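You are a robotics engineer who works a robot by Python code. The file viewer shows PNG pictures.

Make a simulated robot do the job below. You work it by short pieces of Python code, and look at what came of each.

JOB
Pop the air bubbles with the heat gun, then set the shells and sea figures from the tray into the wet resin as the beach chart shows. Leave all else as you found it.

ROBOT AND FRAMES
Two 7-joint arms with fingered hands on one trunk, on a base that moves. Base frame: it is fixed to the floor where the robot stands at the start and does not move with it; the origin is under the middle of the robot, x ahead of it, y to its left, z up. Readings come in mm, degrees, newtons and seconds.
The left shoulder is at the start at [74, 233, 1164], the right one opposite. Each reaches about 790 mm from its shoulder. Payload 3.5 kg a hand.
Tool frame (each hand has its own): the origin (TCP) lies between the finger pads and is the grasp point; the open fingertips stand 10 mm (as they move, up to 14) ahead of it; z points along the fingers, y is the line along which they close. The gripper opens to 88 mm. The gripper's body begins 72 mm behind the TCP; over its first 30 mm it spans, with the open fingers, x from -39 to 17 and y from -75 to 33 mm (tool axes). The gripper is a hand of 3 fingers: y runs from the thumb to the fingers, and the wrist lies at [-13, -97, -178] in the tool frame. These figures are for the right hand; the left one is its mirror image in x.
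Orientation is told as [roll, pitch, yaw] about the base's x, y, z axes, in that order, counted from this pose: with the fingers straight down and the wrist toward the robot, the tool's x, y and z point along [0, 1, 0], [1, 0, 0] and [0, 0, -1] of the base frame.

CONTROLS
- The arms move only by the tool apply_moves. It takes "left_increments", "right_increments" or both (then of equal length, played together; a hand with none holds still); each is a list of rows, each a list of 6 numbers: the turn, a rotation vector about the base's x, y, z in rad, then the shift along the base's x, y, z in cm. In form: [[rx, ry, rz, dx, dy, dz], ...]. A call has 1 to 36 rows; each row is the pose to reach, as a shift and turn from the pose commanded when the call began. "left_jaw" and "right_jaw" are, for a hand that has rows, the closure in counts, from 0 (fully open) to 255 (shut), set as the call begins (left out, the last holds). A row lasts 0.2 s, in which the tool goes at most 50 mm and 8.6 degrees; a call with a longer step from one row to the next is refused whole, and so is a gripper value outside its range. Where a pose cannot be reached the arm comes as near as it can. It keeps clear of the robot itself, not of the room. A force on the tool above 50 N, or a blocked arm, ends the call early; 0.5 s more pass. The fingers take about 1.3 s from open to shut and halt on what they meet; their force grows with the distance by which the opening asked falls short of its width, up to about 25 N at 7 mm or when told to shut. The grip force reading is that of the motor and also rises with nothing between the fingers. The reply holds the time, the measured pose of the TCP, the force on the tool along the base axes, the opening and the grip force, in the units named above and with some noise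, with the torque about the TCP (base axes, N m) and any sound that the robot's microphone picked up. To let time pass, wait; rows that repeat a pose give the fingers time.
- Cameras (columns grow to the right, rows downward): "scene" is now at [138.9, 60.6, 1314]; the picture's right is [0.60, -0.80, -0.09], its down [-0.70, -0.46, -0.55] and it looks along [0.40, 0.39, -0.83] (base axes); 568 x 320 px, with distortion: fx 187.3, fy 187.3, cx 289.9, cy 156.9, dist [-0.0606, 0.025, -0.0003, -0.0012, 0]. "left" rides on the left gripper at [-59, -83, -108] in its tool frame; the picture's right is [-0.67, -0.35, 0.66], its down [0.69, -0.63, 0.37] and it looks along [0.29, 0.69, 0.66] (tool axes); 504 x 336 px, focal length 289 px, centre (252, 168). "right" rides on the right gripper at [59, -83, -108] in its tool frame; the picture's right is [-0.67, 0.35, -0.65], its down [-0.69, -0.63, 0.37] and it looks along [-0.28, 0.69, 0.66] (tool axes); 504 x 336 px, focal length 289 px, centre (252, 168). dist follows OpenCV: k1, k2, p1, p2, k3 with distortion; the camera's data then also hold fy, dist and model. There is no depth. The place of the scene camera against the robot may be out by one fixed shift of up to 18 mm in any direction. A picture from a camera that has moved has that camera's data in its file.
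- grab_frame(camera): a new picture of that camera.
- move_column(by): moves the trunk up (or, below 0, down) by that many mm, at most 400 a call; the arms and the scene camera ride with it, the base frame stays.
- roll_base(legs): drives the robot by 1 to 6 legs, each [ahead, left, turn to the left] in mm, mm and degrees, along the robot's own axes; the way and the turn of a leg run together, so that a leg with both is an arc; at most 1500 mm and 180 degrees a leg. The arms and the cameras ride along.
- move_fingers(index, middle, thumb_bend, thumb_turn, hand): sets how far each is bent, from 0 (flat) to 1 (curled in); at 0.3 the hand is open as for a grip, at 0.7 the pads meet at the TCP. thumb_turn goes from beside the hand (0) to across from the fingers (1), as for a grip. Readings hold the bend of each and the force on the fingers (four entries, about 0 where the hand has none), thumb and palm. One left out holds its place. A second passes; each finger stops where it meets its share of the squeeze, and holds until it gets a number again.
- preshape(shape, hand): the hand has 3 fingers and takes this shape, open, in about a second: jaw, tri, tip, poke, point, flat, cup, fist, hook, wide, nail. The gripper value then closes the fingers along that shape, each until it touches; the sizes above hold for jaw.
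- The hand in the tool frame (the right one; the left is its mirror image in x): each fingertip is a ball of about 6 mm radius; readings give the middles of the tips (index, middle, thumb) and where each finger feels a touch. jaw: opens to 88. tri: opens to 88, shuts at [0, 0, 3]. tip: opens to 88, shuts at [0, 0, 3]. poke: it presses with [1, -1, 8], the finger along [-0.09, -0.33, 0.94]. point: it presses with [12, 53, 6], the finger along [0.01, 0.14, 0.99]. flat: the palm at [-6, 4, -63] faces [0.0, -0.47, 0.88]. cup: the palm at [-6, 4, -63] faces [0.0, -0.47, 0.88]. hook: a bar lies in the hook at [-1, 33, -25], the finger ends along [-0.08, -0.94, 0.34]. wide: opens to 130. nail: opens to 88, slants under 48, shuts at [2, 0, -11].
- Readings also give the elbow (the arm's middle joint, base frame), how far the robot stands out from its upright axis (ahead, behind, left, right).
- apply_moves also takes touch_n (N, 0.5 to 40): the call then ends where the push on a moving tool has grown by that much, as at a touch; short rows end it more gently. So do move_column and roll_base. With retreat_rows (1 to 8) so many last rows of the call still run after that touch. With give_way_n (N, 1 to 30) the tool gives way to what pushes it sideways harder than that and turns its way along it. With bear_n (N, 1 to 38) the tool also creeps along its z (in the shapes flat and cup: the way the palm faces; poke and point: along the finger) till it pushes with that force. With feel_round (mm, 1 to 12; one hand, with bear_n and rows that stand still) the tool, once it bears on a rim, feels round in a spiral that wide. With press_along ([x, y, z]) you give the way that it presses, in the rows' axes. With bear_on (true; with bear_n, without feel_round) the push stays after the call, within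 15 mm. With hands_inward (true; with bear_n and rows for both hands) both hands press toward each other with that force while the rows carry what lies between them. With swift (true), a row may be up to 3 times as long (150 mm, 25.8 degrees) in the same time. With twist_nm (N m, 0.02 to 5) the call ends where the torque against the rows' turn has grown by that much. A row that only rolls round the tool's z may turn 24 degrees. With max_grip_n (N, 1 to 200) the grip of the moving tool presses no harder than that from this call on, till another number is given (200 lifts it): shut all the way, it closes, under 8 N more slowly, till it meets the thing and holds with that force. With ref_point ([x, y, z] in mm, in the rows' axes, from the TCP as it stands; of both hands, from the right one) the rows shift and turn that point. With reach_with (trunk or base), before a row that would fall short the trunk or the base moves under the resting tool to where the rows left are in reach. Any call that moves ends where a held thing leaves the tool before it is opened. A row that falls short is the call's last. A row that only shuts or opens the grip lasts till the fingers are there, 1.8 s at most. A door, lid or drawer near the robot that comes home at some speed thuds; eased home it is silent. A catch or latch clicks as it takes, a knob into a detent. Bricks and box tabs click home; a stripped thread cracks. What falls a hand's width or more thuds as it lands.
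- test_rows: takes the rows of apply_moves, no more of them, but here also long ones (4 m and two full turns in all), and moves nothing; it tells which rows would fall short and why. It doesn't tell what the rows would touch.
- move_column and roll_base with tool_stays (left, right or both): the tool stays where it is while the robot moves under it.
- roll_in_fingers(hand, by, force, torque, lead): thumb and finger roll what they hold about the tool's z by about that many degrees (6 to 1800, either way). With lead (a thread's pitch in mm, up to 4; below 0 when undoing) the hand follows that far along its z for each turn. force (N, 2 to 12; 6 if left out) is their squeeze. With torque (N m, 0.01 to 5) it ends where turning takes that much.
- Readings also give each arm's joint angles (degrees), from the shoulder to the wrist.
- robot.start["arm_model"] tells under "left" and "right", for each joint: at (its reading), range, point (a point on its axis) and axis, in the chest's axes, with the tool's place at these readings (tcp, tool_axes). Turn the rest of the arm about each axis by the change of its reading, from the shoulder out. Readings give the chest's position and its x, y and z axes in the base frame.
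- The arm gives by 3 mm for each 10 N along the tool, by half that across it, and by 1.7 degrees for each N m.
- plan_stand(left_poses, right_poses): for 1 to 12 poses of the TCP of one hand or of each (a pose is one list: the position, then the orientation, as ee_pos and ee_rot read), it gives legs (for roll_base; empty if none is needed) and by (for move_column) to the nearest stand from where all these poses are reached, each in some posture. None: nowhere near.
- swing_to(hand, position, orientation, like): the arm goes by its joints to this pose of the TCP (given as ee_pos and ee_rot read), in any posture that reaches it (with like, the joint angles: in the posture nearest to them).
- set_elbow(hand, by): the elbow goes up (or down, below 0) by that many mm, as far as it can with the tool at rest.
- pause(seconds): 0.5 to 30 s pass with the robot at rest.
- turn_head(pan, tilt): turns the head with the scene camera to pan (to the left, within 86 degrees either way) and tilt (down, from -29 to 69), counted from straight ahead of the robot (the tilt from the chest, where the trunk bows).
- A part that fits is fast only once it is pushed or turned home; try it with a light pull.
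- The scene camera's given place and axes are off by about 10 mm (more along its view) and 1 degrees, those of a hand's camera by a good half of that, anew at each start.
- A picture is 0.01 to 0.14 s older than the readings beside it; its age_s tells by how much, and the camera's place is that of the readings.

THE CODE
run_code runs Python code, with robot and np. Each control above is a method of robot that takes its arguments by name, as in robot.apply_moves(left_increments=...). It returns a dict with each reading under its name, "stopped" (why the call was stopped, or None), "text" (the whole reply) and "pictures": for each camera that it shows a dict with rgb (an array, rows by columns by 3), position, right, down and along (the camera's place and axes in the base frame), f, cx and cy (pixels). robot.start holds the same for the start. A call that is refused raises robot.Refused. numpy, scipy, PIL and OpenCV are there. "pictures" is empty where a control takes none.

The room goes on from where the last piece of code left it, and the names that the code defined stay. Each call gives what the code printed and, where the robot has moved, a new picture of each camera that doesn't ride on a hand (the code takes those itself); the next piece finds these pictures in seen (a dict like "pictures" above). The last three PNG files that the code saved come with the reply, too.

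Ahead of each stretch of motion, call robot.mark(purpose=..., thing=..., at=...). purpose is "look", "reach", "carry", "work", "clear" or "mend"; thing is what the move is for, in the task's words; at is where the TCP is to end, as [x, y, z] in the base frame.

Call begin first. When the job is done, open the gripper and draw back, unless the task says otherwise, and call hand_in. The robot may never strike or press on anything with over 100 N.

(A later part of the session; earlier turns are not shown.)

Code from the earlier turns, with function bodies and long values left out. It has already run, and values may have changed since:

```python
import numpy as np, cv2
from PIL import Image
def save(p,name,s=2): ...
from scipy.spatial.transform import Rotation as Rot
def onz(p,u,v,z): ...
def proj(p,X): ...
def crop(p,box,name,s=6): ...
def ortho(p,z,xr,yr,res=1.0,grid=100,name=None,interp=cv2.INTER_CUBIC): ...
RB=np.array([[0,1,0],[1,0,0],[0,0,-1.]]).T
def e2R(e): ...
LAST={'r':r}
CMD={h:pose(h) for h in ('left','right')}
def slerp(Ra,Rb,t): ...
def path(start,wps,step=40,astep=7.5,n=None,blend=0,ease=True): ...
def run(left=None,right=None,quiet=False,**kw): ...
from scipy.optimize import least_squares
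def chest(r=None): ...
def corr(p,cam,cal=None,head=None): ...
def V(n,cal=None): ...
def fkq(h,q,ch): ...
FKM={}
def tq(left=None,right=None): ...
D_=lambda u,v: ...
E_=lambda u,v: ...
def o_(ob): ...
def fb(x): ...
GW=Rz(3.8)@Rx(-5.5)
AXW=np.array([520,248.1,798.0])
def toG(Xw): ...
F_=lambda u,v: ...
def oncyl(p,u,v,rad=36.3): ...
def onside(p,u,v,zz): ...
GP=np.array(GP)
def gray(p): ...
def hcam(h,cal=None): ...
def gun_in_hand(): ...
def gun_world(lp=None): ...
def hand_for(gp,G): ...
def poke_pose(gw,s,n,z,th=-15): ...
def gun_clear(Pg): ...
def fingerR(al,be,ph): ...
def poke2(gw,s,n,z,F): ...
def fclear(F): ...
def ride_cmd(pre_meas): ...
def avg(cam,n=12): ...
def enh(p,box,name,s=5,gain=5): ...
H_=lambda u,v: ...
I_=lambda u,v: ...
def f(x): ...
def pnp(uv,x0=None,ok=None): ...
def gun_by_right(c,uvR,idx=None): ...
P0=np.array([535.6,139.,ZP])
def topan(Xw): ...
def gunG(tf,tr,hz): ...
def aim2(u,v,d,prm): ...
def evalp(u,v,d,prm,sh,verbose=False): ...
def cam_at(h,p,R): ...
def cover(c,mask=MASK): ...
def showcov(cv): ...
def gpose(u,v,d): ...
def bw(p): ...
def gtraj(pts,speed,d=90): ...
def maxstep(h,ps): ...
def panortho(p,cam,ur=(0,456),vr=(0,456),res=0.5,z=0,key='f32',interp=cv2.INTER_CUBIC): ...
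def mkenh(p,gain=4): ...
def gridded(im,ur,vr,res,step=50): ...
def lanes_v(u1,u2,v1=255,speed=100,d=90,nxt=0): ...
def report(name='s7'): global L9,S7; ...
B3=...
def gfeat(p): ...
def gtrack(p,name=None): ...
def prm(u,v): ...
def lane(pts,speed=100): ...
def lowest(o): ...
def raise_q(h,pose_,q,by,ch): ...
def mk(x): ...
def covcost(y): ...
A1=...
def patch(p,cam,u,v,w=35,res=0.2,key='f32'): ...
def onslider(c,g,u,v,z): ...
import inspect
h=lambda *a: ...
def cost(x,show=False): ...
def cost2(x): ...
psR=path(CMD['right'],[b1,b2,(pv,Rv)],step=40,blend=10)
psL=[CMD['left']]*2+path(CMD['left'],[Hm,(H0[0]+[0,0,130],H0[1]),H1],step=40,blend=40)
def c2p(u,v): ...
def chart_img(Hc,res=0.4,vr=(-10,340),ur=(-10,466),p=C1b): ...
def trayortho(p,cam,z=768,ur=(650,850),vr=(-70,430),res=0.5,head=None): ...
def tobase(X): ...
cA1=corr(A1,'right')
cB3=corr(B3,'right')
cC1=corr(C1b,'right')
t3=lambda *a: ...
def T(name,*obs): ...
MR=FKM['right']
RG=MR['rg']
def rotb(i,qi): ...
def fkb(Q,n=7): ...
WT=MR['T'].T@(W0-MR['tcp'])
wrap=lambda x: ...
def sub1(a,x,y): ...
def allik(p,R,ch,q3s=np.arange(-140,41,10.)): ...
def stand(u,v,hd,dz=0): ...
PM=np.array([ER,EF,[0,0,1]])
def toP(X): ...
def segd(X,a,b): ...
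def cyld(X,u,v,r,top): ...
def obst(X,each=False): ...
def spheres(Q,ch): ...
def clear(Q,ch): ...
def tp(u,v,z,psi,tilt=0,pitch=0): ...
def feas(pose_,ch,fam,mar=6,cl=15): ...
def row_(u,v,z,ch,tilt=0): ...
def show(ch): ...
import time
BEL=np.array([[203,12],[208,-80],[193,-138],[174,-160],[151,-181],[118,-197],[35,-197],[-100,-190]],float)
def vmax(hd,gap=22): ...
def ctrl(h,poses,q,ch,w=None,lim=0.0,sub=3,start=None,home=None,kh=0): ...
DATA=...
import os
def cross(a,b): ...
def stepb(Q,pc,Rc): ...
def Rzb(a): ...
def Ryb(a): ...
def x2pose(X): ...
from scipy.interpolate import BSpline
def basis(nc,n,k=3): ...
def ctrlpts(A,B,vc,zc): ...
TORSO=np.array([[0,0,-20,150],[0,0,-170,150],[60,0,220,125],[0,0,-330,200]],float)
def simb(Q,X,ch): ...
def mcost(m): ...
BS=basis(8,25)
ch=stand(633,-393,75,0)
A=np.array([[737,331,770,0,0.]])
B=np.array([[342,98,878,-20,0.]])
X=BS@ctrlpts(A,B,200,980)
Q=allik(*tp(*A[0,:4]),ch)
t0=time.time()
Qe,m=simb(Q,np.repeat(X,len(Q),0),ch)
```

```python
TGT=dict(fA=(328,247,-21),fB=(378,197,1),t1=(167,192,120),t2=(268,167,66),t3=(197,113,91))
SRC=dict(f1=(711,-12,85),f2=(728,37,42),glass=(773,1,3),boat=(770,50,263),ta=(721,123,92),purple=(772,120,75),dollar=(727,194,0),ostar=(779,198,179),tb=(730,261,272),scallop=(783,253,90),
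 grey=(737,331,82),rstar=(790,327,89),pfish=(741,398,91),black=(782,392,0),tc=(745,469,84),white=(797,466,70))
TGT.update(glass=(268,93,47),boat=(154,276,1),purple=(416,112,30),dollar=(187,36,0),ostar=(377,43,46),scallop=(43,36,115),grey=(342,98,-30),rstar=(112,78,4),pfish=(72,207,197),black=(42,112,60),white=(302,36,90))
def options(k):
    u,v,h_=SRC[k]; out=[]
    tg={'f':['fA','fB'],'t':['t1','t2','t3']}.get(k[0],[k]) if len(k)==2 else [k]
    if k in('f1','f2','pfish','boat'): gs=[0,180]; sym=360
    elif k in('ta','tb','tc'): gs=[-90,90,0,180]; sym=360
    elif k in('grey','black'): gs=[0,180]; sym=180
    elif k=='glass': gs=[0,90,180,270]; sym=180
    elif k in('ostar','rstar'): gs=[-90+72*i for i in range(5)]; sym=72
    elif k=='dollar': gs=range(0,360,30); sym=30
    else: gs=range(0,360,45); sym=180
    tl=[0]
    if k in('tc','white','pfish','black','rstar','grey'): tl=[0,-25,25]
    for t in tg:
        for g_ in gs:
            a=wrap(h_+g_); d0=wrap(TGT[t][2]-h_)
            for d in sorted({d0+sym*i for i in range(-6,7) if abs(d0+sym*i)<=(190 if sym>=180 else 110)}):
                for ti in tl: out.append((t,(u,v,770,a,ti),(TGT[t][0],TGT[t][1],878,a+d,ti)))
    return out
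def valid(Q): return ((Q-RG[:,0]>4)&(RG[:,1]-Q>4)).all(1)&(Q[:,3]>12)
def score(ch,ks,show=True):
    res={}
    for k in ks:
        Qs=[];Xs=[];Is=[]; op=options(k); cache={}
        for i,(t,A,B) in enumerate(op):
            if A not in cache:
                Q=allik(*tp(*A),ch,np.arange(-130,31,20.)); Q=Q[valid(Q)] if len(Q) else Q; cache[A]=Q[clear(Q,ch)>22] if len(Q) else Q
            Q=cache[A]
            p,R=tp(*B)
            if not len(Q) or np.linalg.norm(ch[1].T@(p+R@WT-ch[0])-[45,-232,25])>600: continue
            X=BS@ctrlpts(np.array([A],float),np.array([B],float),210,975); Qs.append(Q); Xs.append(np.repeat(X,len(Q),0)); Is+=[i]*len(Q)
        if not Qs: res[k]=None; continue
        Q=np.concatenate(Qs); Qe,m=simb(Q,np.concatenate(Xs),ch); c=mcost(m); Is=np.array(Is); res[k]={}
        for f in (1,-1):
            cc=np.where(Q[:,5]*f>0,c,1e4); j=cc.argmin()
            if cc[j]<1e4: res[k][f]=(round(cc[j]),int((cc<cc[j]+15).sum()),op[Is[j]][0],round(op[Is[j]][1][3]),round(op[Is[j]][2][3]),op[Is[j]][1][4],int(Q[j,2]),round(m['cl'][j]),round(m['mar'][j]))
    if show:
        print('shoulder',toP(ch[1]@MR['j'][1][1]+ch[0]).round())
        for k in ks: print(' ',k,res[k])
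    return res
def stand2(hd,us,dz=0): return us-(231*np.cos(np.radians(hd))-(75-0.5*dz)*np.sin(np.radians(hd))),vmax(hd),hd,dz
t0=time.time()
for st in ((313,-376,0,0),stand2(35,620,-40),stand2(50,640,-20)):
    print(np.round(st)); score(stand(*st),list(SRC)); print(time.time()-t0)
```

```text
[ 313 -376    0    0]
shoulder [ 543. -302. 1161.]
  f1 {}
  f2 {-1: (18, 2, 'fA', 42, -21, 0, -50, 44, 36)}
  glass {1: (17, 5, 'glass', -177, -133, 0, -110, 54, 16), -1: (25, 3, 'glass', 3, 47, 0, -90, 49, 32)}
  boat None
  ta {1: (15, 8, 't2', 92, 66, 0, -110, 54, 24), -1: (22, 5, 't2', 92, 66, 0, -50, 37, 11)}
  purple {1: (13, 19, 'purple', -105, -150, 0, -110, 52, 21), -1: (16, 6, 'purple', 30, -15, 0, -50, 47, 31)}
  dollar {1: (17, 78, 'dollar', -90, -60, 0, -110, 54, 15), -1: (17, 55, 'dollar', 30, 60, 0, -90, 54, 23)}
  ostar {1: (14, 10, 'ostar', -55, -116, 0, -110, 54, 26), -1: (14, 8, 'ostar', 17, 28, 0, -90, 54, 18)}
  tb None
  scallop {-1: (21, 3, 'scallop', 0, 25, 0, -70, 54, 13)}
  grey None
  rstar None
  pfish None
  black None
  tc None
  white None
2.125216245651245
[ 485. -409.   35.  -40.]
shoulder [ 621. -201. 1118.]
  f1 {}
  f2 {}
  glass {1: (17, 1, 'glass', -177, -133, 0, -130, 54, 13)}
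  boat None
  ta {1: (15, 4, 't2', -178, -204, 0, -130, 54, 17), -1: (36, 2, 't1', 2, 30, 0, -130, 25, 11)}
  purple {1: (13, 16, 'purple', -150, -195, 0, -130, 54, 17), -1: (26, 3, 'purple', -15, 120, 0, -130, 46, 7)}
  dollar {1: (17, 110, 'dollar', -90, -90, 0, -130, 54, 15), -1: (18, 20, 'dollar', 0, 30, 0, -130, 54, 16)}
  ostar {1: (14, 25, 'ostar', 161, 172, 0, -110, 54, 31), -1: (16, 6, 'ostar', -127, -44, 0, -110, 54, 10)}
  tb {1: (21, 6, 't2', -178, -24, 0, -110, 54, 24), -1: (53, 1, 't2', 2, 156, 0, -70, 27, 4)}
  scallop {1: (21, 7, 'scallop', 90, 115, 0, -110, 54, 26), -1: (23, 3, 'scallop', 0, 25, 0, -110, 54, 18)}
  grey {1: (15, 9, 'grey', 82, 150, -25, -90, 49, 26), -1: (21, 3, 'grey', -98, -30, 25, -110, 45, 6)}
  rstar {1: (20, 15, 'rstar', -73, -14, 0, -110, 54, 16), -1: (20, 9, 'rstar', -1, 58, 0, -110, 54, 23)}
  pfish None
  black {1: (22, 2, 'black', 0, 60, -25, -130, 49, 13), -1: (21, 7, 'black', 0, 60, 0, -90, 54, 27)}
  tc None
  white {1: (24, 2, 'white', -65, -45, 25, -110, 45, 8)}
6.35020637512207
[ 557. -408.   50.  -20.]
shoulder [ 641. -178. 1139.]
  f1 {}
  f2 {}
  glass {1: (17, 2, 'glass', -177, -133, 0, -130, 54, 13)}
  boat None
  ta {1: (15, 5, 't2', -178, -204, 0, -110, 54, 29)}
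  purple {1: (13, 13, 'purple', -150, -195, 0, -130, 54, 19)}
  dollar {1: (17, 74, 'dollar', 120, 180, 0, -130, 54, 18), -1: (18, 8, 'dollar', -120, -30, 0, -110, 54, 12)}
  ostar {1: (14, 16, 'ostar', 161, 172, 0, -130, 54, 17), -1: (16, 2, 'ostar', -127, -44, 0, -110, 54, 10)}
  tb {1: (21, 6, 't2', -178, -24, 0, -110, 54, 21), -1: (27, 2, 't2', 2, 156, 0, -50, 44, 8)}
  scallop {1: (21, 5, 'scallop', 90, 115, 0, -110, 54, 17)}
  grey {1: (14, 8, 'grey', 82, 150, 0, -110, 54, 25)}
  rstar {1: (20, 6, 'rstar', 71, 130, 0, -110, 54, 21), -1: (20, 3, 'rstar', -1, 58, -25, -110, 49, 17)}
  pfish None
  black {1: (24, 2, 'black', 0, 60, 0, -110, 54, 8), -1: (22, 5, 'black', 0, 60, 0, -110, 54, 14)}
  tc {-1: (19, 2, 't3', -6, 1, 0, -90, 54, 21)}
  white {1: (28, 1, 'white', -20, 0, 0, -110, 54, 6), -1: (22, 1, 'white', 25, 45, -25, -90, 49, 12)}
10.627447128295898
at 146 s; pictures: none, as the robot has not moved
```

```python
def ctrlpts(A,B,vc,zc,rt=0):
    N=len(A); C=np.zeros((N,8,5)); C[:,0]=A; C[:,1]=A; C[:,1,2]+=40; C[:,7]=B; C[:,6]=B; C[:,6,2]+=32
    C[:,2]=A; C[:,2,2]=np.maximum(zc-60,900); C[:,2,1]+=0.25*(vc-A[:,1])
    C[:,3,0]=650+0.25*np.maximum(0,vc-A[:,1]); C[:,3,1]=vc+0.15*np.maximum(0,A[:,1]-vc); C[:,3,2]=zc
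    C[:,4,0]=0.5*(650+B[:,0])-10; C[:,4,1]=vc+0.25*(B[:,1]-vc); C[:,4,2]=zc
    C[:,5]=B; C[:,5,2]+=75; C[:,5,:2]+=0.08*(C[:,4,:2]-B[:,:2])
    for i,f in zip((2,3,4,5),{0:(.08,.36,.70,.98),-1:(.2,.65,.95,1),1:(0,.1,.45,.95)}[rt]): C[:,i,3:]=A[:,3:]+f*(B[:,3:]-A[:,3:])
    return C
def options(k):
    u,v,h_=SRC[k]; out=[]
    tg={'f':['fA','fB'],'t':['t1','t2','t3']}.get(k[0],[k]) if len(k)==2 else [k]
    if k in('f1','f2'): gs=[0,180]; sym=360
    elif k in('pfish','boat'): gs=[0,180,90,-90]; sym=360
    elif k in('ta','tb','tc'): gs=[-90,90,0,180]; sym=360
    elif k in('grey','black'): gs=[0,180,90,-90]; sym=180
    elif k=='glass': gs=[0,90,180,270]; sym=180
    elif k in('ostar','rstar'): gs=[-90+72*i for i in range(5)]; sym=72
    elif k=='dollar': gs=range(0,360,60); sym=60
    else: gs=range(0,360,45); sym=180
    tl=[0]
    if k in('tc','white','pfish','boat'): tl=[0,-28,28]
    for t in tg:
        for g_ in gs:
            a=wrap(h_+g_); d0=wrap(TGT[t][2]-h_)
            for d in sorted({d0+sym*i for i in range(-6,7) if abs(d0+sym*i)<=(190 if sym>=360 else 140 if sym==180 else 80)}):
                for ti in tl: out.append((t,(u,v,770,a,ti),(TGT[t][0],TGT[t][1],878,a+d,ti)))
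    return out
VARS=[(210,975,0),(250,1040,1),(250,1040,-1)]
BS=basis(8,21)
def score(ch,ks,show=True,vars_=VARS):
    Qs=[];Xs=[];Is=[]
    for k in ks:
        op=options(k); cache={}
        for i,(t,A,B) in enumerate(op):
            p,R=tp(*B)
            if np.linalg.norm(ch[1].T@(p+R@WT-ch[0])-[45,-232,25])>597: continue
            if A not in cache:
                p,R=tp(*A)
                Q=allik(p,R,ch,np.arange(-130,-9,20.)) if np.linalg.norm(ch[1].T@(p+R@WT-ch[0])-[45,-232,25])<605 else []
                Q=Q[valid(Q)] if len(Q) else Q; cache[A]=Q[clear(Q,ch)>22] if len(Q) else Q
            Q=cache[A]
            if not len(Q): continue
            for vi,vr in enumerate(vars_):
                X=BS@ctrlpts(np.array([A],float),np.array([B],float),*vr); Qs.append(Q); Xs.append(np.repeat(X,len(Q),0)); Is+=[(k,t,A,B,vi)]*len(Q)
    res={k:{} for k in ks}
    if Qs:
        Q=np.concatenate(Qs); Qe,m=simb(Q,np.concatenate(Xs),ch); c=mcost(m); kk=np.array([i[0] for i in Is])
        for k in ks:
            for f in (1,-1):
                cc=np.where((Q[:,5]*f>0)&(kk==k),c,1e4); j=cc.argmin()
                if cc[j]<1e4: res[k][f]=(round(cc[j]),int((cc<cc[j]+15).sum()),Is[j][1],round(Is[j][2][3]),round(Is[j][3][3]),Is[j][2][4],Is[j][4],int(Q[j,2]),round(m['cl'][j]),round(m['mar'][j]))
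    if show:
        print('shoulder',toP(ch[1]@MR['j'][1][1]+ch[0]).round())
        for k in ks: print(' ',k,res[k])
    return res
HARD=['f1','f2','boat','tb','pfish','black','rstar','tc','white']
GRID_R={}
t0=time.time()
for hd in (0,15,30,45):
  for dz in (0,-45,-90):
    for us in (480,550,620):
        if time.time()-t0>100: break
        st=stand2(hd,us,dz); res=score(stand(*st),HARD,False); GRID_R[(hd,dz,us)]=res
        print(hd,dz,us,' '.join('%s:%s/%s'%(k,res[k].get(1,'-')[0],res[k].get(-1,'-')[0]) for k in HARD))
print(time.time()-t0)
```

```text
0 0 480 f1:-/- f2:-/38 boat:-/30 tb:-/- pfish:-/- black:-/- rstar:-/- tc:-/- white:-/-
0 0 550 f1:-/30 f2:-/18 boat:-/- tb:-/- pfish:-/- black:-/- rstar:-/- tc:-/- white:-/-
0 0 620 f1:-/17 f2:20/14 boat:-/- tb:-/- pfish:-/- black:-/- rstar:-/- tc:-/- white:-/-
0 -45 480 f1:-/- f2:-/- boat:-/30 tb:21/- pfish:-/- black:-/- rstar:-/- tc:-/- white:-/-
0 -45 550 f1:-/36 f2:-/28 boat:-/29 tb:-/- pfish:-/- black:-/- rstar:-/- tc:-/- white:-/-
0 -45 620 f1:-/19 f2:-/14 boat:-/- tb:-/- pfish:-/- black:-/- rstar:-/20 tc:-/- white:-/-
0 -90 480 f1:-/- f2:-/- boat:-/29 tb:21/- pfish:-/- black:-/- rstar:-/- tc:-/- white:-/-
0 -90 550 f1:-/- f2:-/14 boat:-/29 tb:-/- pfish:-/- black:-/- rstar:-/20 tc:-/- white:-/-
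0 -90 620 f1:-/45 f2:-/14 boat:-/- tb:-/- pfish:-/- black:-/- rstar:-/20 tc:-/- white:-/-
15 0 480 f1:-/- f2:-/- boat:-/32 tb:21/26 pfish:-/- black:-/- rstar:-/- tc:-/- white:-/-
15 0 550 f1:-/- f2:-/- boat:-/30 tb:-/- pfish:-/- black:-/- rstar:-/20 tc:-/- white:-/-
15 0 620 f1:-/- f2:-/- boat:-/- tb:-/- pfish:-/- black:-/- rstar:26/20 tc:-/- white:-/-
15 -45 480 f1:-/- f2:-/- boat:20/20 tb:25/- pfish:-/- black:-/- rstar:-/21 tc:-/- white:-/-
15 -45 550 f1:-/- f2:-/- boat:-/30 tb:25/- pfish:-/- black:-/- rstar:20/20 tc:-/- white:-/-
15 -45 620 f1:-/- f2:26/- boat:-/34 tb:-/- pfish:-/- black:-/22 rstar:20/20 tc:-/- white:-/-
15 -90 480 f1:-/- f2:-/- boat:23/20 tb:-/- pfish:-/- black:-/- rstar:-/20 tc:-/- white:-/-
15 -90 550 f1:-/- f2:-/23 boat:-/40 tb:21/- pfish:-/- black:-/21 rstar:20/20 tc:-/- white:-/-
15 -90 620 f1:-/- f2:-/15 boat:-/- tb:-/- pfish:-/- black:-/21 rstar:20/20 tc:-/- white:-/-
30 0 480 f1:-/- f2:-/- boat:20/20 tb:21/28 pfish:-/- black:-/- rstar:-/- tc:-/- white:-/-
30 0 550 f1:-/- f2:-/- boat:-/37 tb:26/26 pfish:-/- black:-/- rstar:20/20 tc:-/- white:-/-
30 0 620 f1:-/- f2:19/- boat:-/36 tb:-/- pfish:-/- black:-/22 rstar:20/20 tc:-/- white:-/-
30 -45 480 f1:-/- f2:-/- boat:28/20 tb:25/- pfish:-/- black:-/- rstar:21/25 tc:-/- white:-/-
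30 -45 550 f1:-/- f2:-/- boat:-/- tb:21/- pfish:-/- black:-/21 rstar:20/20 tc:-/- white:-/-
30 -45 620 f1:-/- f2:28/- boat:-/- tb:-/50 pfish:-/- black:-/21 rstar:20/20 tc:-/- white:-/-
30 -90 480 f1:-/- f2:-/- boat:-/23 tb:-/- pfish:-/- black:-/- rstar:21/30 tc:-/- white:-/-
30 -90 550 f1:-/- f2:-/- boat:-/- tb:21/- pfish:-/- black:-/22 rstar:21/21 tc:-/- white:-/-
30 -90 620 f1:-/- f2:-/- boat:-/- tb:21/- pfish:-/- black:43/23 rstar:20/20 tc:-/18 white:24/19
45 0 480 f1:-/- f2:-/- boat:-/20 tb:28/- pfish:-/- black:-/- rstar:22/- tc:-/- white:-/-
45 0 550 f1:-/- f2:-/- boat:-/- tb:21/21 pfish:-/- black:-/- rstar:20/26 tc:-/- white:-/-
45 0 620 f1:-/- f2:-/- boat:-/- tb:22/21 pfish:-/- black:-/21 rstar:20/21 tc:-/- white:-/-
45 -45 480 f1:-/- f2:-/- boat:-/29 tb:-/- pfish:23/- black:-/- rstar:-/- tc:-/- white:-/-
45 -45 550 f1:-/- f2:-/- boat:-/- tb:21/30 pfish:23/34 black:-/- rstar:26/- tc:-/- white:-/-
45 -45 620 f1:-/- f2:-/- boat:-/- tb:21/- pfish:-/- black:24/23 rstar:20/22 tc:-/19 white:20/20
45 -90 480 f1:-/- f2:-/- boat:-/- tb:-/- pfish:34/- black:-/- rstar:-/- tc:-/- white:-/-
45 -90 550 f1:-/- f2:-/- boat:-/- tb:-/- pfish:-/33 black:-/- rstar:-/- tc:-/- white:-/-
45 -90 620 f1:-/- f2:-/- boat:-/- tb:42/- pfish:-/29 black:-/- rstar:39/32 tc:-/26 white:-/21
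18.510775327682495
at 146 s; pictures: none, as the robot has not moved
```

```python
TILTS=[0,-15,15,-28,28,-40,40]
_src=inspect.getsource(options).replace("tl=[0,-28,28]","tl=TILTS"); exec(_src)
FAR=['tb','grey','pfish','black','rstar','tc','white']
t0=time.time()
for hd in (40,48,56,64):
  for dz in (-25,-50,-75):
    for us in (560,590,620):
        st=stand2(hd,us,dz); res=score(stand(*st),FAR,False); GRID_R[(hd,dz,us)]=res
        print(hd,dz,us,' '.join('%s:%s/%s'%(k,res[k].get(1,'-')[0],res[k].get(-1,'-')[0]) for k in FAR))
print(time.time()-t0)
```

```text
40 -25 560 tb:21/23 grey:14/14 pfish:-/20 black:-/- rstar:20/23 tc:-/- white:-/-
40 -25 590 tb:21/27 grey:14/14 pfish:-/20 black:-/21 rstar:20/20 tc:-/- white:-/27
40 -25 620 tb:21/42 grey:14/14 pfish:-/- black:26/21 rstar:20/21 tc:-/- white:-/23
40 -50 560 tb:21/27 grey:16/15 pfish:-/20 black:-/37 rstar:20/25 tc:-/- white:-/27
40 -50 590 tb:21/28 grey:14/14 pfish:-/20 black:-/22 rstar:20/21 tc:-/- white:-/21
40 -50 620 tb:21/- grey:14/14 pfish:-/- black:23/22 rstar:20/21 tc:18/18 white:21/19
40 -75 560 tb:22/- grey:15/16 pfish:-/23 black:-/32 rstar:21/28 tc:-/- white:-/26
40 -75 590 tb:21/- grey:14/15 pfish:-/27 black:-/26 rstar:22/23 tc:21/18 white:24/21
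40 -75 620 tb:24/- grey:14/14 pfish:-/- black:32/24 rstar:22/21 tc:20/18 white:18/20
48 -25 560 tb:21/27 grey:27/26 pfish:-/22 black:-/- rstar:24/- tc:-/- white:-/-
48 -25 590 tb:21/26 grey:14/18 pfish:-/20 black:-/38 rstar:20/27 tc:-/- white:-/25
48 -25 620 tb:21/25 grey:14/15 pfish:-/- black:-/23 rstar:20/22 tc:19/19 white:22/21
48 -50 560 tb:24/50 grey:14/26 pfish:31/22 black:-/- rstar:25/- tc:-/- white:-/28
48 -50 590 tb:22/49 grey:14/20 pfish:-/20 black:-/- rstar:25/- tc:21/20 white:-/25
48 -50 620 tb:22/35 grey:14/17 pfish:-/23 black:36/33 rstar:20/25 tc:21/19 white:21/21
48 -75 560 tb:-/- grey:16/- pfish:-/20 black:-/- rstar:-/- tc:46/29 white:-/-
48 -75 590 tb:-/- grey:15/21 pfish:-/22 black:-/44 rstar:-/- tc:27/20 white:27/28
48 -75 620 tb:33/- grey:15/18 pfish:-/24 black:-/39 rstar:-/32 tc:24/18 white:26/24
56 -25 560 tb:24/- grey:14/- pfish:31/20 black:-/- rstar:25/- tc:-/21 white:-/-
56 -25 590 tb:22/- grey:14/- pfish:-/20 black:-/- rstar:24/- tc:26/20 white:-/29
56 -25 620 tb:22/37 grey:14/26 pfish:-/23 black:-/- rstar:23/- tc:24/20 white:-/26
56 -50 560 tb:-/- grey:15/- pfish:47/20 black:-/- rstar:-/- tc:-/34 white:-/-
56 -50 590 tb:-/- grey:15/- pfish:-/22 black:-/- rstar:-/- tc:-/32 white:-/-
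56 -50 620 tb:31/- grey:14/- pfish:-/23 black:-/- rstar:-/- tc:23/21 white:-/28
56 -75 560 tb:-/- grey:23/- pfish:-/25 black:-/- rstar:-/- tc:-/36 white:-/-
56 -75 590 tb:-/- grey:22/- pfish:-/24 black:-/- rstar:-/- tc:39/33 white:-/-
56 -75 620 tb:-/- grey:20/- pfish:-/26 black:-/- rstar:-/- tc:34/29 white:-/31
64 -25 560 tb:-/- grey:17/- pfish:-/22 black:-/- rstar:-/- tc:-/- white:-/-
64 -25 590 tb:-/- grey:17/- pfish:-/21 black:-/- rstar:-/- tc:-/31 white:-/-
64 -25 620 tb:30/- grey:16/- pfish:-/25 black:-/- rstar:-/- tc:-/26 white:-/34
64 -50 560 tb:-/- grey:18/- pfish:-/27 black:-/- rstar:-/- tc:-/- white:-/-
64 -50 590 tb:-/- grey:17/- pfish:-/24 black:-/- rstar:-/- tc:-/- white:-/-
64 -50 620 tb:-/- grey:17/- pfish:-/27 black:-/- rstar:-/- tc:36/31 white:-/-
64 -75 560 tb:-/- grey:32/- pfish:-/- black:-/- rstar:-/- tc:-/- white:-/-
64 -75 590 tb:-/- grey:23/- pfish:-/44 black:-/- rstar:-/- tc:-/- white:-/-
64 -75 620 tb:-/- grey:20/- pfish:-/35 black:-/- rstar:-/- tc:-/- white:-/-
53.99591565132141
at 146 s; pictures: none, as the robot has not moved
```

```python
for hd,us,dz in ((42,605,-50),(44,610,-40),(38,605,-60)):
    st=stand2(hd,us,dz); print(np.round(st)); res=score(stand(*st),FAR+['scallop','dollar','ostar','ta','purple'])
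res=score(stand(313,-376,0,0),['f1','f2','glass','ta','purple','dollar','ostar','scallop','tb','boat'])
```

```text
[ 500. -408.   42.  -50.]
shoulder [ 607. -182. 1107.]
  tb {1: (21, 14, 't2', -178, -24, 0, 0, -110, 54, 14), -1: (29, 4, 't3', 2, 181, 0, 0, -30, 44, 9)}
  grey {1: (14, 15, 'grey', 82, 150, 0, 0, -110, 54, 29), -1: (14, 9, 'grey', -8, 60, 0, 0, -110, 54, 13)}
  pfish {-1: (22, 10, 'pfish', 1, 107, -15, 0, -130, 47, 16)}
  black {-1: (22, 3, 'black', 0, 60, 0, 0, -110, 48, 15)}
  rstar {1: (20, 10, 'rstar', -73, -14, 0, 0, -130, 54, 11), -1: (22, 8, 'rstar', -73, -14, 0, 2, -130, 54, 12)}
  tc {1: (18, 11, 't2', -6, -24, -15, 1, -110, 53, 14), -1: (18, 32, 't2', -6, -24, -15, 2, -110, 53, 18)}
  white {1: (21, 4, 'white', -65, -45, 15, 0, -110, 50, 9), -1: (21, 12, 'white', 25, 45, -28, 1, -90, 48, 15)}
  scallop {1: (21, 7, 'scallop', 90, 115, 0, 0, -130, 54, 17)}
  dollar {1: (17, 26, 'dollar', -180, -120, 0, 0, -130, 54, 17), -1: (26, 1, 'dollar', -120, -60, 0, 0, -130, 54, 3)}
  ostar {1: (14, 19, 'ostar', 161, 172, 0, 0, -130, 54, 17)}
  ta {1: (15, 6, 't2', -178, -204, 0, 0, -130, 54, 19)}
  purple {1: (13, 21, 'purple', -150, -195, 0, 0, -130, 54, 14)}
[ 510. -408.   44.  -40.]
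shoulder [ 611. -182. 1118.]
  tb {1: (21, 16, 't2', -178, -24, 0, 0, -110, 54, 16), -1: (27, 5, 't3', 2, 181, 0, 0, -50, 49, 9)}
  grey {1: (14, 16, 'grey', 82, 150, 0, 0, -110, 54, 28), -1: (14, 9, 'grey', -8, 60, 0, 0, -110, 54, 12)}
  pfish {-1: (21, 13, 'pfish', 1, 107, -15, 0, -130, 52, 15)}
  black {1: (46, 1, 'black', 0, 60, 0, 0, -90, 27, 3), -1: (22, 4, 'black', 0, 60, 0, 0, -110, 54, 14)}
  rstar {1: (20, 11, 'rstar', -73, -14, 0, 0, -130, 54, 12), -1: (22, 2, 'rstar', -73, -14, 0, 2, -130, 54, 12)}
  tc {1: (18, 11, 't2', -6, -24, -15, 1, -110, 53, 14), -1: (18, 25, 't2', -6, -24, -15, 2, -110, 53, 18)}
  white {1: (22, 2, 'white', -65, -45, 15, 0, -110, 50, 9), -1: (21, 12, 'white', 25, 45, -28, 1, -90, 48, 15)}
  scallop {1: (21, 7, 'scallop', 90, 115, 0, 0, -130, 54, 17)}
  dollar {1: (17, 31, 'dollar', -180, -120, 0, 0, -130, 54, 16), -1: (24, 1, 'dollar', -120, -60, 0, 0, -130, 54, 5)}
  ostar {1: (14, 19, 'ostar', 161, 172, 0, 0, -130, 54, 17)}
  ta {1: (15, 6, 't2', -178, -204, 0, 0, -130, 54, 19)}
  purple {1: (13, 23, 'purple', -150, -195, 0, 0, -130, 54, 18)}
[ 488. -409.   38.  -60.]
shoulder [ 607. -187. 1096.]
  tb {1: (21, 15, 't2', -178, -24, 0, 0, -110, 54, 16), -1: (45, 1, 't3', 2, 181, 0, 2, -30, 29, 7)}
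  grey {1: (14, 15, 'grey', -8, 60, 0, 0, -110, 54, 17), -1: (14, 9, 'grey', -8, 60, 0, 0, -110, 54, 17)}
  pfish {-1: (23, 10, 'pfish', 1, 107, -15, 0, -130, 43, 17)}
  black {-1: (23, 4, 'black', 0, 60, 0, 0, -110, 46, 19)}
  rstar {1: (20, 15, 'rstar', -73, -14, 0, 0, -130, 54, 11), -1: (20, 12, 'rstar', -1, 58, 0, 0, -130, 52, 14)}
  tc {}
  white {1: (28, 2, 'white', -65, -45, 28, 2, -130, 43, 6), -1: (20, 14, 'white', 25, 45, -28, 0, -90, 48, 11)}
  scallop {1: (21, 9, 'scallop', 90, 115, 0, 0, -130, 54, 17), -1: (26, 3, 'scallop', 0, 25, 0, 0, -130, 44, 10)}
  dollar {1: (17, 26, 'dollar', -180, -120, 0, 0, -130, 54, 16), -1: (23, 3, 'dollar', -60, 0, 0, 2, -130, 46, 10)}
  ostar {1: (14, 19, 'ostar', 161, 172, 0, 0, -130, 54, 17)}
  ta {1: (16, 4, 't2', -178, -204, 0, 0, -130, 47, 19)}
  purple {1: (14, 18, 'purple', 165, 120, 0, 0, -130, 46, 20)}
shoulder [ 543. -302. 1161.]
  f1 {-1: (30, 2, 'fA', 85, -21, 0, 1, -10, 34, 14)}
  f2 {-1: (18, 9, 'fA', 42, -21, 0, 1, -50, 54, 31)}
  glass {1: (17, 10, 'glass', -177, -133, 0, 0, -110, 54, 16), -1: (25, 8, 'glass', 3, 47, 0, 0, -90, 53, 32)}
  ta {1: (15, 28, 't2', 92, 66, 0, 0, -110, 54, 24), -1: (22, 40, 't2', 92, 66, 0, 0, -50, 38, 10)}
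  purple {1: (13, 46, 'purple', -105, -150, 0, 0, -110, 54, 21), -1: (16, 16, 'purple', 30, -15, 0, 0, -50, 48, 31)}
  dollar {1: (17, 46, 'dollar', 0, -60, 0, 0, -110, 54, 15), -1: (17, 45, 'dollar', 0, 60, 0, 0, -90, 54, 39)}
  ostar {1: (14, 18, 'ostar', -55, -116, 0, 0, -110, 54, 26), -1: (14, 9, 'ostar', 17, 28, 0, 0, -90, 54, 18)}
  scallop {-1: (21, 11, 'scallop', 0, 25, 0, 0, -70, 54, 13)}
  tb {}
  boat {}
at 146 s; pictures: none, as the robot has not moved
```

```python
for z in (840,855,870,885,900):
    f_=lambda c_,pts:np.array([toP(onz(c_,*h(*p_),z))[:2] for p_ in pts])
    out=[]
    for c_,pts in ((cA1,[(697,135),(812,140),(750,72),(757,198),(715,88),(795,180)]),(cB3,[(338,272),(432,295),(372,231),(395,345),(350,315),(420,255)])):
        X=f_(c_,pts); s=least_squares(lambda x:np.linalg.norm(X-x[:2],axis=1)-x[2],[560,340,40]); out.append(s.x.round())
    print(z,out)
print(toP(onz(cB3,*h(305,325),760)),toP(onz(cC1,*h(600,618),760)),toP(onz(cA1,*h(678,172),760)))
crop(A1,(300,20,430,120),'a.png',7); crop(A1,(420,10,504,120),'b.png',9); crop(B3,(120,210,290,336),'c.png',7)
```

```text
840 [array([567., 346.,  42.]), array([554., 355.,  43.])]
855 [array([558., 337.,  41.]), array([553., 341.,  41.])]
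870 [array([549., 328.,  39.]), array([552., 326.,  39.])]
885 [array([539., 319.,  37.]), array([551., 312.,  37.])]
900 [array([530., 310.,  35.]), array([550., 297.,  35.])]
[552.17809872 333.75007694 760.        ] [565.04424423 344.21191768 760.        ] [558.02346372 341.69973609 760.        ]
at 146 s; pictures: a.png, b.png, c.png
```

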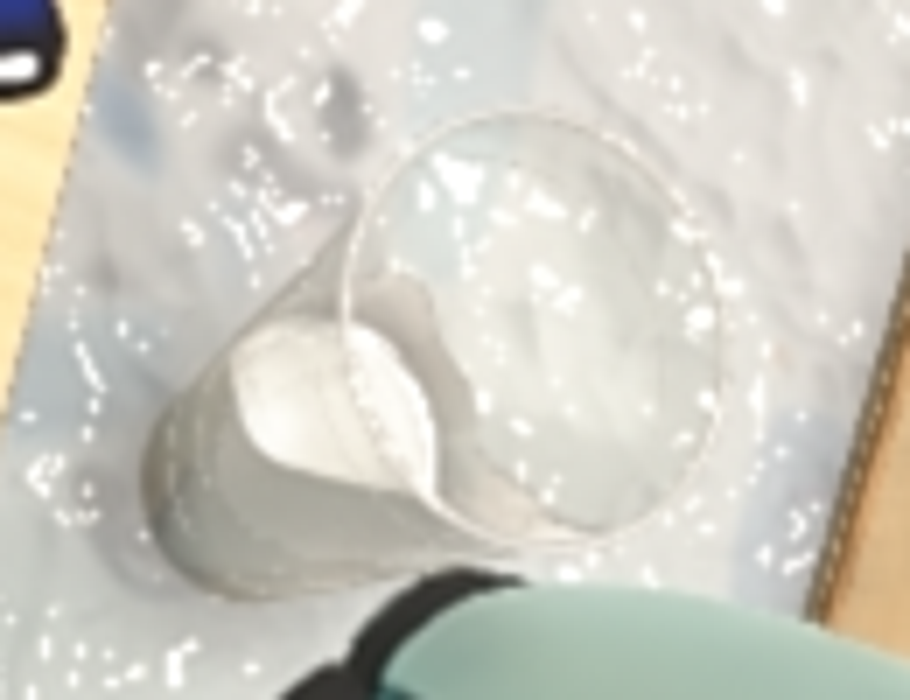

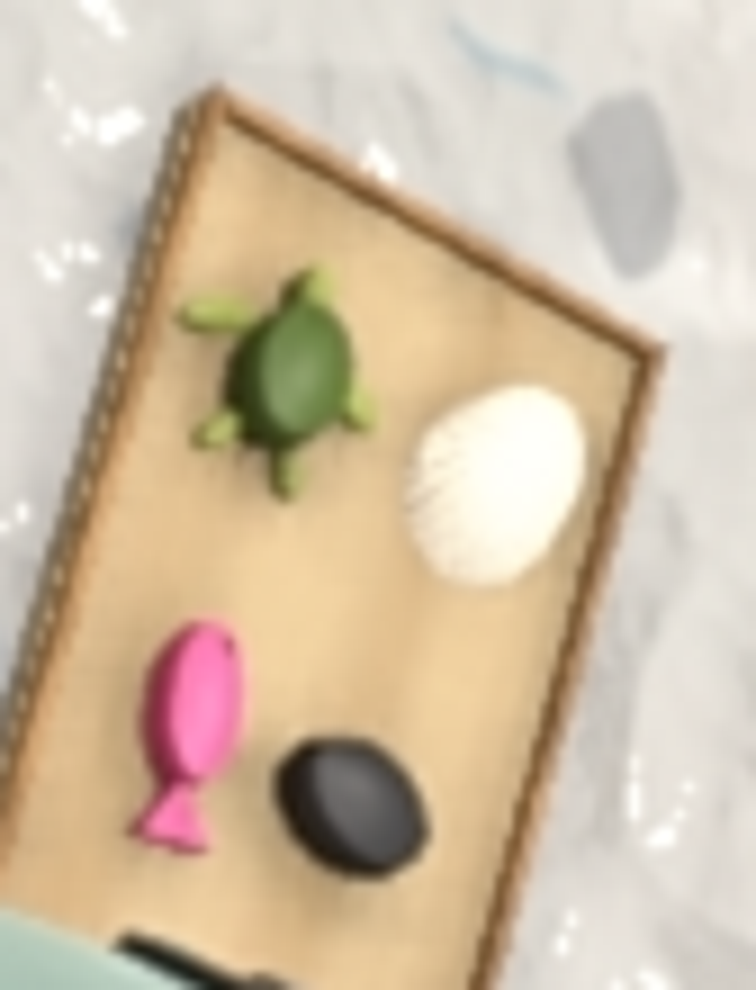

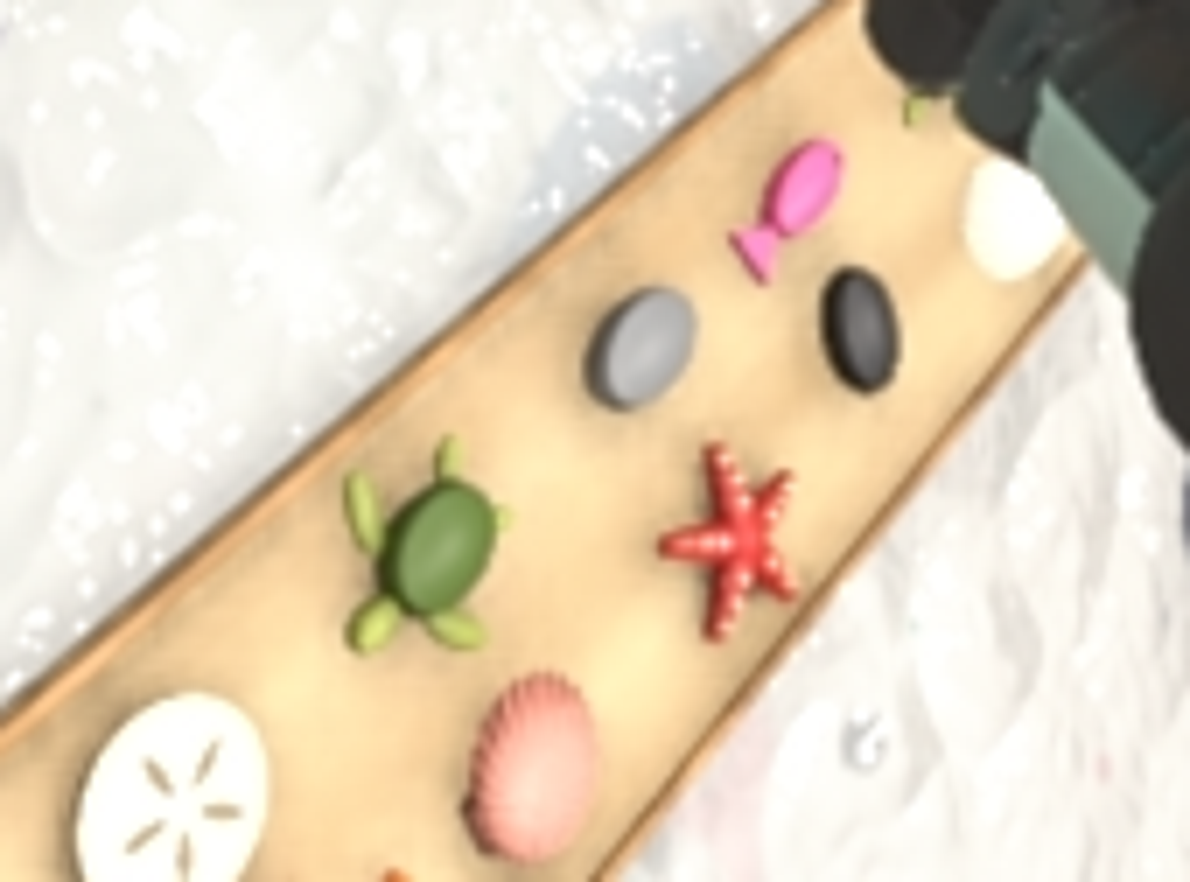

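```python
exec(inspect.getsource(obst).replace("cyld(X,558,340,47,880)","cyld(X,556,337,43,863)"))
def options(k):
    u,v,h_=SRC[k]; out=[]
    tg={'f':['fA','fB'],'t':['t1','t2','t3']}.get(k[0],[k]) if len(k)==2 else [k]
    if k in('f1','f2','pfish','ta','tb','tc'): gs=[0,180]; sym=360
    elif k=='boat': gs=[0,180]; sym=360
    elif k in('grey','black'): gs=[0,180]; sym=180
    elif k=='glass': gs=[0,90,180,270]; sym=180
    elif k in('ostar','rstar'): gs=[36*i for i in range(10)]; sym=72
    elif k=='dollar': gs=range(0,360,30); sym=60
    else: gs=range(0,360,45); sym=180
    tl=[0]
    if k in('tc','white','pfish','boat'): tl=TILTS
    if k in('f1','tb','black','grey'): tl=[0,-15,15]
    for t in tg:
        for g_ in gs:
            a=wrap(h_+g_); d0=wrap(TGT[t][2]-h_)
            for d in sorted({d0+sym*i for i in range(-6,7) if abs(d0+sym*i)<=(215 if sym>=360 else 140 if sym==180 else 80)}):
                for ti in tl: out.append((t,(u,v,770,a,ti),(TGT[t][0],TGT[t][1],878,a+d,ti)))
    return out
TILTS=[0,-12,12,-22,22,-32,32]
t0=time.time()
FAR=['tb','grey','pfish','black','rstar','tc','white']
for hd in (32,40,48):
  for dz in (-25,-50,-75):
    for us in (580,610,640,680):
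        st=stand2(hd,us,dz); res=score(stand(*st),FAR,False); GRID_R[(hd,dz,us)]=res
        print(hd,dz,us,' '.join('%s:%s/%s'%(k,res[k].get(1,'-')[0],res[k].get(-1,'-')[0]) for k in FAR))
print(time.time()-t0)
```

```text
32 -25 580 tb:21/22 grey:14/- pfish:32/23 black:22/21 rstar:20/20 tc:-/- white:-/-
32 -25 610 tb:21/26 grey:14/- pfish:33/25 black:22/21 rstar:20/20 tc:-/- white:-/-
32 -25 640 tb:21/- grey:14/- pfish:35/- black:-/24 rstar:20/20 tc:-/- white:-/-
32 -25 680 tb:22/- grey:14/32 pfish:-/- black:-/- rstar:20/20 tc:-/- white:24/-
32 -50 580 tb:21/24 grey:14/- pfish:29/20 black:23/21 rstar:20/20 tc:-/- white:-/-
32 -50 610 tb:21/29 grey:14/- pfish:29/20 black:22/21 rstar:20/20 tc:-/- white:32/-
32 -50 640 tb:21/- grey:14/- pfish:31/32 black:32/22 rstar:20/20 tc:-/- white:30/20
32 -50 680 tb:22/- grey:14/41 pfish:-/- black:-/- rstar:20/20 tc:-/- white:20/20
32 -75 580 tb:21/27 grey:14/- pfish:28/21 black:28/22 rstar:20/20 tc:-/- white:-/21
32 -75 610 tb:21/- grey:14/- pfish:28/21 black:24/22 rstar:20/20 tc:-/- white:20/20
32 -75 640 tb:21/- grey:14/- pfish:29/- black:29/22 rstar:20/20 tc:-/- white:20/18
32 -75 680 tb:22/- grey:14/18 pfish:-/- black:-/- rstar:20/20 tc:-/- white:18/18
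40 -25 580 tb:21/26 grey:14/- pfish:27/20 black:22/21 rstar:20/20 tc:-/- white:-/-
40 -25 610 tb:21/- grey:14/- pfish:27/21 black:22/21 rstar:20/20 tc:-/- white:-/-
40 -25 640 tb:21/- grey:14/- pfish:27/- black:25/22 rstar:20/20 tc:-/- white:23/21
40 -25 680 tb:21/- grey:14/- pfish:-/- black:-/- rstar:20/20 tc:-/- white:20/19
40 -50 580 tb:21/29 grey:14/- pfish:26/20 black:22/22 rstar:20/20 tc:-/- white:28/22
40 -50 610 tb:21/- grey:14/- pfish:27/21 black:22/22 rstar:20/20 tc:-/- white:27/20
40 -50 640 tb:21/- grey:14/24 pfish:22/24 black:24/22 rstar:20/20 tc:-/- white:23/19
40 -50 680 tb:21/- grey:14/20 pfish:-/- black:-/- rstar:20/20 tc:-/- white:18/18
40 -75 580 tb:21/- grey:14/- pfish:24/20 black:30/22 rstar:20/20 tc:-/- white:28/22
40 -75 610 tb:21/- grey:14/- pfish:22/22 black:26/22 rstar:20/20 tc:-/- white:18/20
40 -75 640 tb:22/- grey:14/- pfish:29/27 black:26/22 rstar:20/20 tc:-/- white:18/19
40 -75 680 tb:21/- grey:14/21 pfish:41/- black:-/- rstar:20/20 tc:24/- white:18/18
48 -25 580 tb:21/- grey:14/- pfish:20/20 black:22/22 rstar:20/20 tc:-/- white:-/35
48 -25 610 tb:21/- grey:14/- pfish:20/22 black:22/22 rstar:20/20 tc:-/- white:-/22
48 -25 640 tb:21/- grey:14/- pfish:21/24 black:23/21 rstar:20/20 tc:-/- white:-/20
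48 -25 680 tb:21/- grey:14/22 pfish:-/- black:-/- rstar:20/20 tc:-/- white:18/18
48 -50 580 tb:21/- grey:14/- pfish:20/20 black:24/23 rstar:22/22 tc:-/- white:-/35
48 -50 610 tb:21/- grey:14/- pfish:21/21 black:22/22 rstar:22/21 tc:-/- white:22/23
48 -50 640 tb:21/- grey:14/- pfish:23/24 black:23/22 rstar:20/20 tc:-/- white:20/20
48 -50 680 tb:21/- grey:14/20 pfish:34/- black:-/- rstar:20/20 tc:26/- white:18/19
48 -75 580 tb:21/- grey:15/- pfish:24/21 black:38/32 rstar:-/29 tc:-/- white:-/42
48 -75 610 tb:22/- grey:15/- pfish:27/23 black:35/30 rstar:33/27 tc:-/- white:29/21
48 -75 640 tb:21/- grey:15/- pfish:34/31 black:35/28 rstar:34/26 tc:-/- white:23/21
48 -75 680 tb:22/- grey:14/20 pfish:45/- black:-/- rstar:24/23 tc:32/- white:20/19
43.39975428581238
at 146 s; pictures: none, as the robot has not moved
```

```python
p_,R_=CMD['left']
park=(np.array([475,290,1000.]),e2R([-10,-6,-80]))
ps=[(p_,R_)]*2+path((p_,R_),[(p_+[0,3,60],R_),park],step=40,blend=25)
print(len(ps),tq(left=ps)); o=ctrl('left',ps,LAST['r']['left_joint angles'],chest()); print(o[-1][0].round(),o[-1][2][3].round())
robot.mark(purpose='clear',thing='heat gun',at=park[0].tolist())
r=run(left=ps,left_jaw=0)
S12=avg('scene',12); crop(S12,(80,90,260,230),'a.png',6); L13=avg('left',4); save(L13,'b.png',2)
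```

```text
9 every row is in reach
[ 109.  106. -119.   85.  -65.  111.   42.] [ 245.  297. 1236.]
t 153.5 stopped None
left [476.4, 290.9, 1001.8] [-8.7, -5.1, -81.4] F [-0.4, 0.5, 0.2] T [0.0, 0.01, 0.0] w 87.5 g 0.0 ff [0.1, 0.0, 0.0, 0.0, 0.0, 0.1] 
   q [106.5, 108.2, -114.5, 87.1, -67.7, 111.0, 43.0] elb [238.3, 296.4, 1230.9]
  >> left joints allow a turn about the tool's z of: [250.0, -90.0]
at 154 s; pictures: scene, a.png, b.png
```

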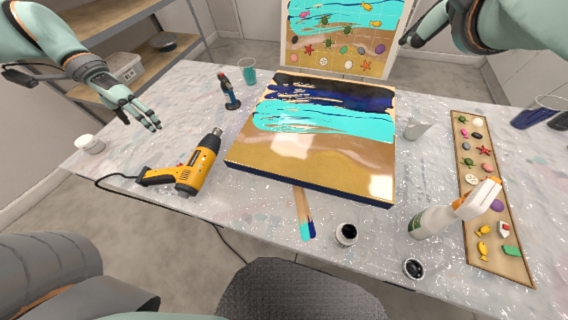

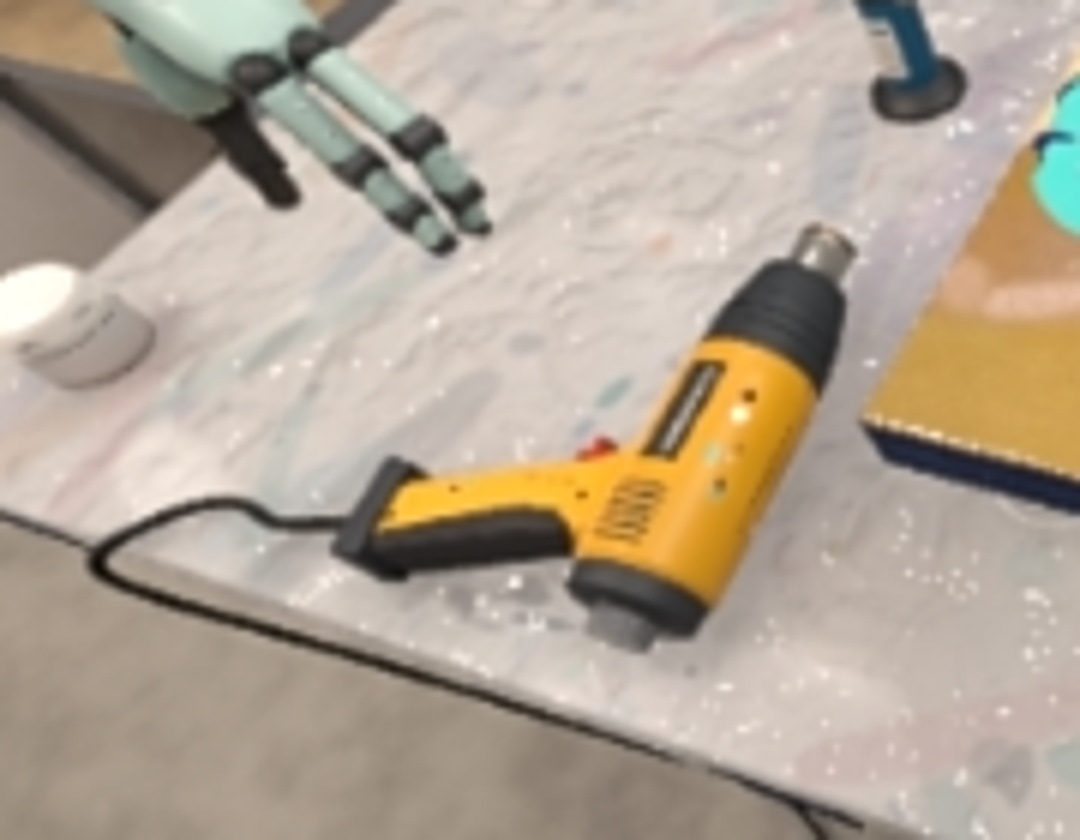

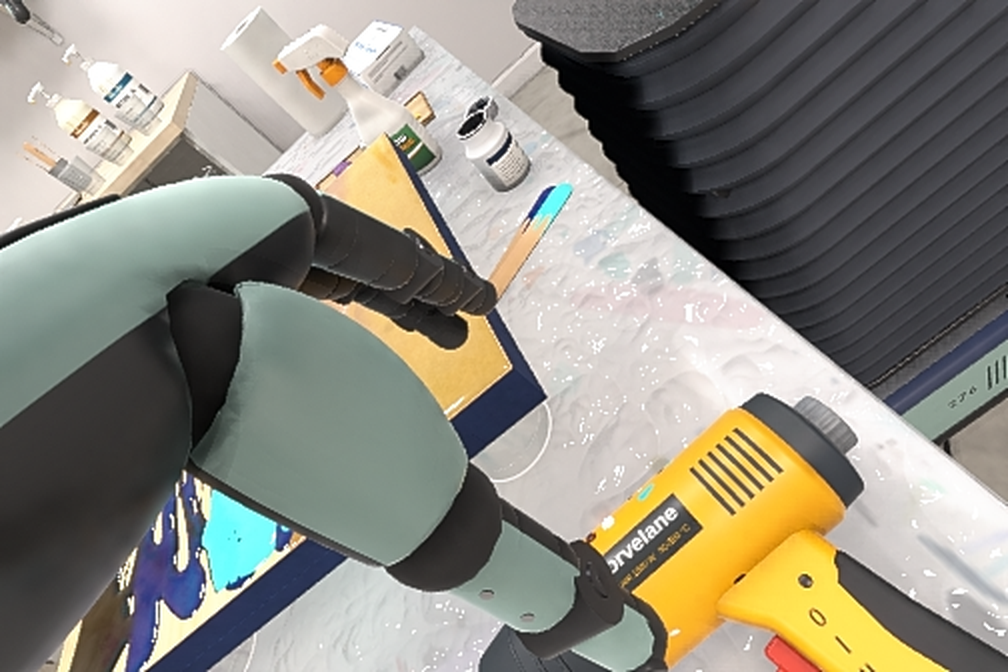

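```python
c6=lambda u,v:((u+.5)/6-.5+80,(v+.5)/6-.5+90)
def gun_draw(c_,gp,G):
    th=np.linspace(0,2*np.pi,40); rings=[(142,17),(60,36),(-100,36),(-125,20)]
    return [proj(c_,gp+np.stack([np.full(40,x),r_*np.cos(th),r_*np.sin(th)],1)@G.T) for x,r_ in rings]
cS12=corr(S12,'scene'); cL13=corr(L13,'left')
for nm,(u,v),z in (('nozzle',(830,240),797),('rear',(620,625),797),('screw',(582,495),811),('foot screw',(455,489),800)):
    print(nm,onz(cS12,*c6(u,v),z).round())
print('L screw',onz(cL13,*h(805,581),811).round(),'L vent',onz(cL13,*h(724,513),829).round(),onz(cL13,*h(782,470),829).round(),'0',onz(cL13,*h(814,620),810).round())
print('orig nozzle',(AXW+142*GW[:,0]).round(),'rear',(AXW-125*GW[:,0]).round(),'screw',(AXW+GW@GP[13]).round(),'vent',(AXW+GW@GP[1]).round(),(AXW+GW@GP[12]).round(),'0',(AXW+GW@GP[14]).round())
o0=ortho(V('S1'),797,(300,720),(150,560),0.6); o1=ortho(cS12,797,(300,720),(150,560),0.6)
Image.fromarray(np.hstack([o0,o1])).save('a.png')
```

```text
nozzle [656. 297. 797.]
rear [408. 225. 797.]
screw [451. 288. 811.]
foot screw [422. 367. 800.]
L screw [452. 289. 811.] L vent [468. 255. 829.] [435. 248. 829.] 0 [456. 304. 810.]
orig nozzle [662. 258. 798.] rear [395. 240. 798.] screw [462. 296. 811.] vent [468. 262. 830.] [436. 260. 830.] 0 [468. 309. 810.]
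at 154 s; pictures: a.png
```

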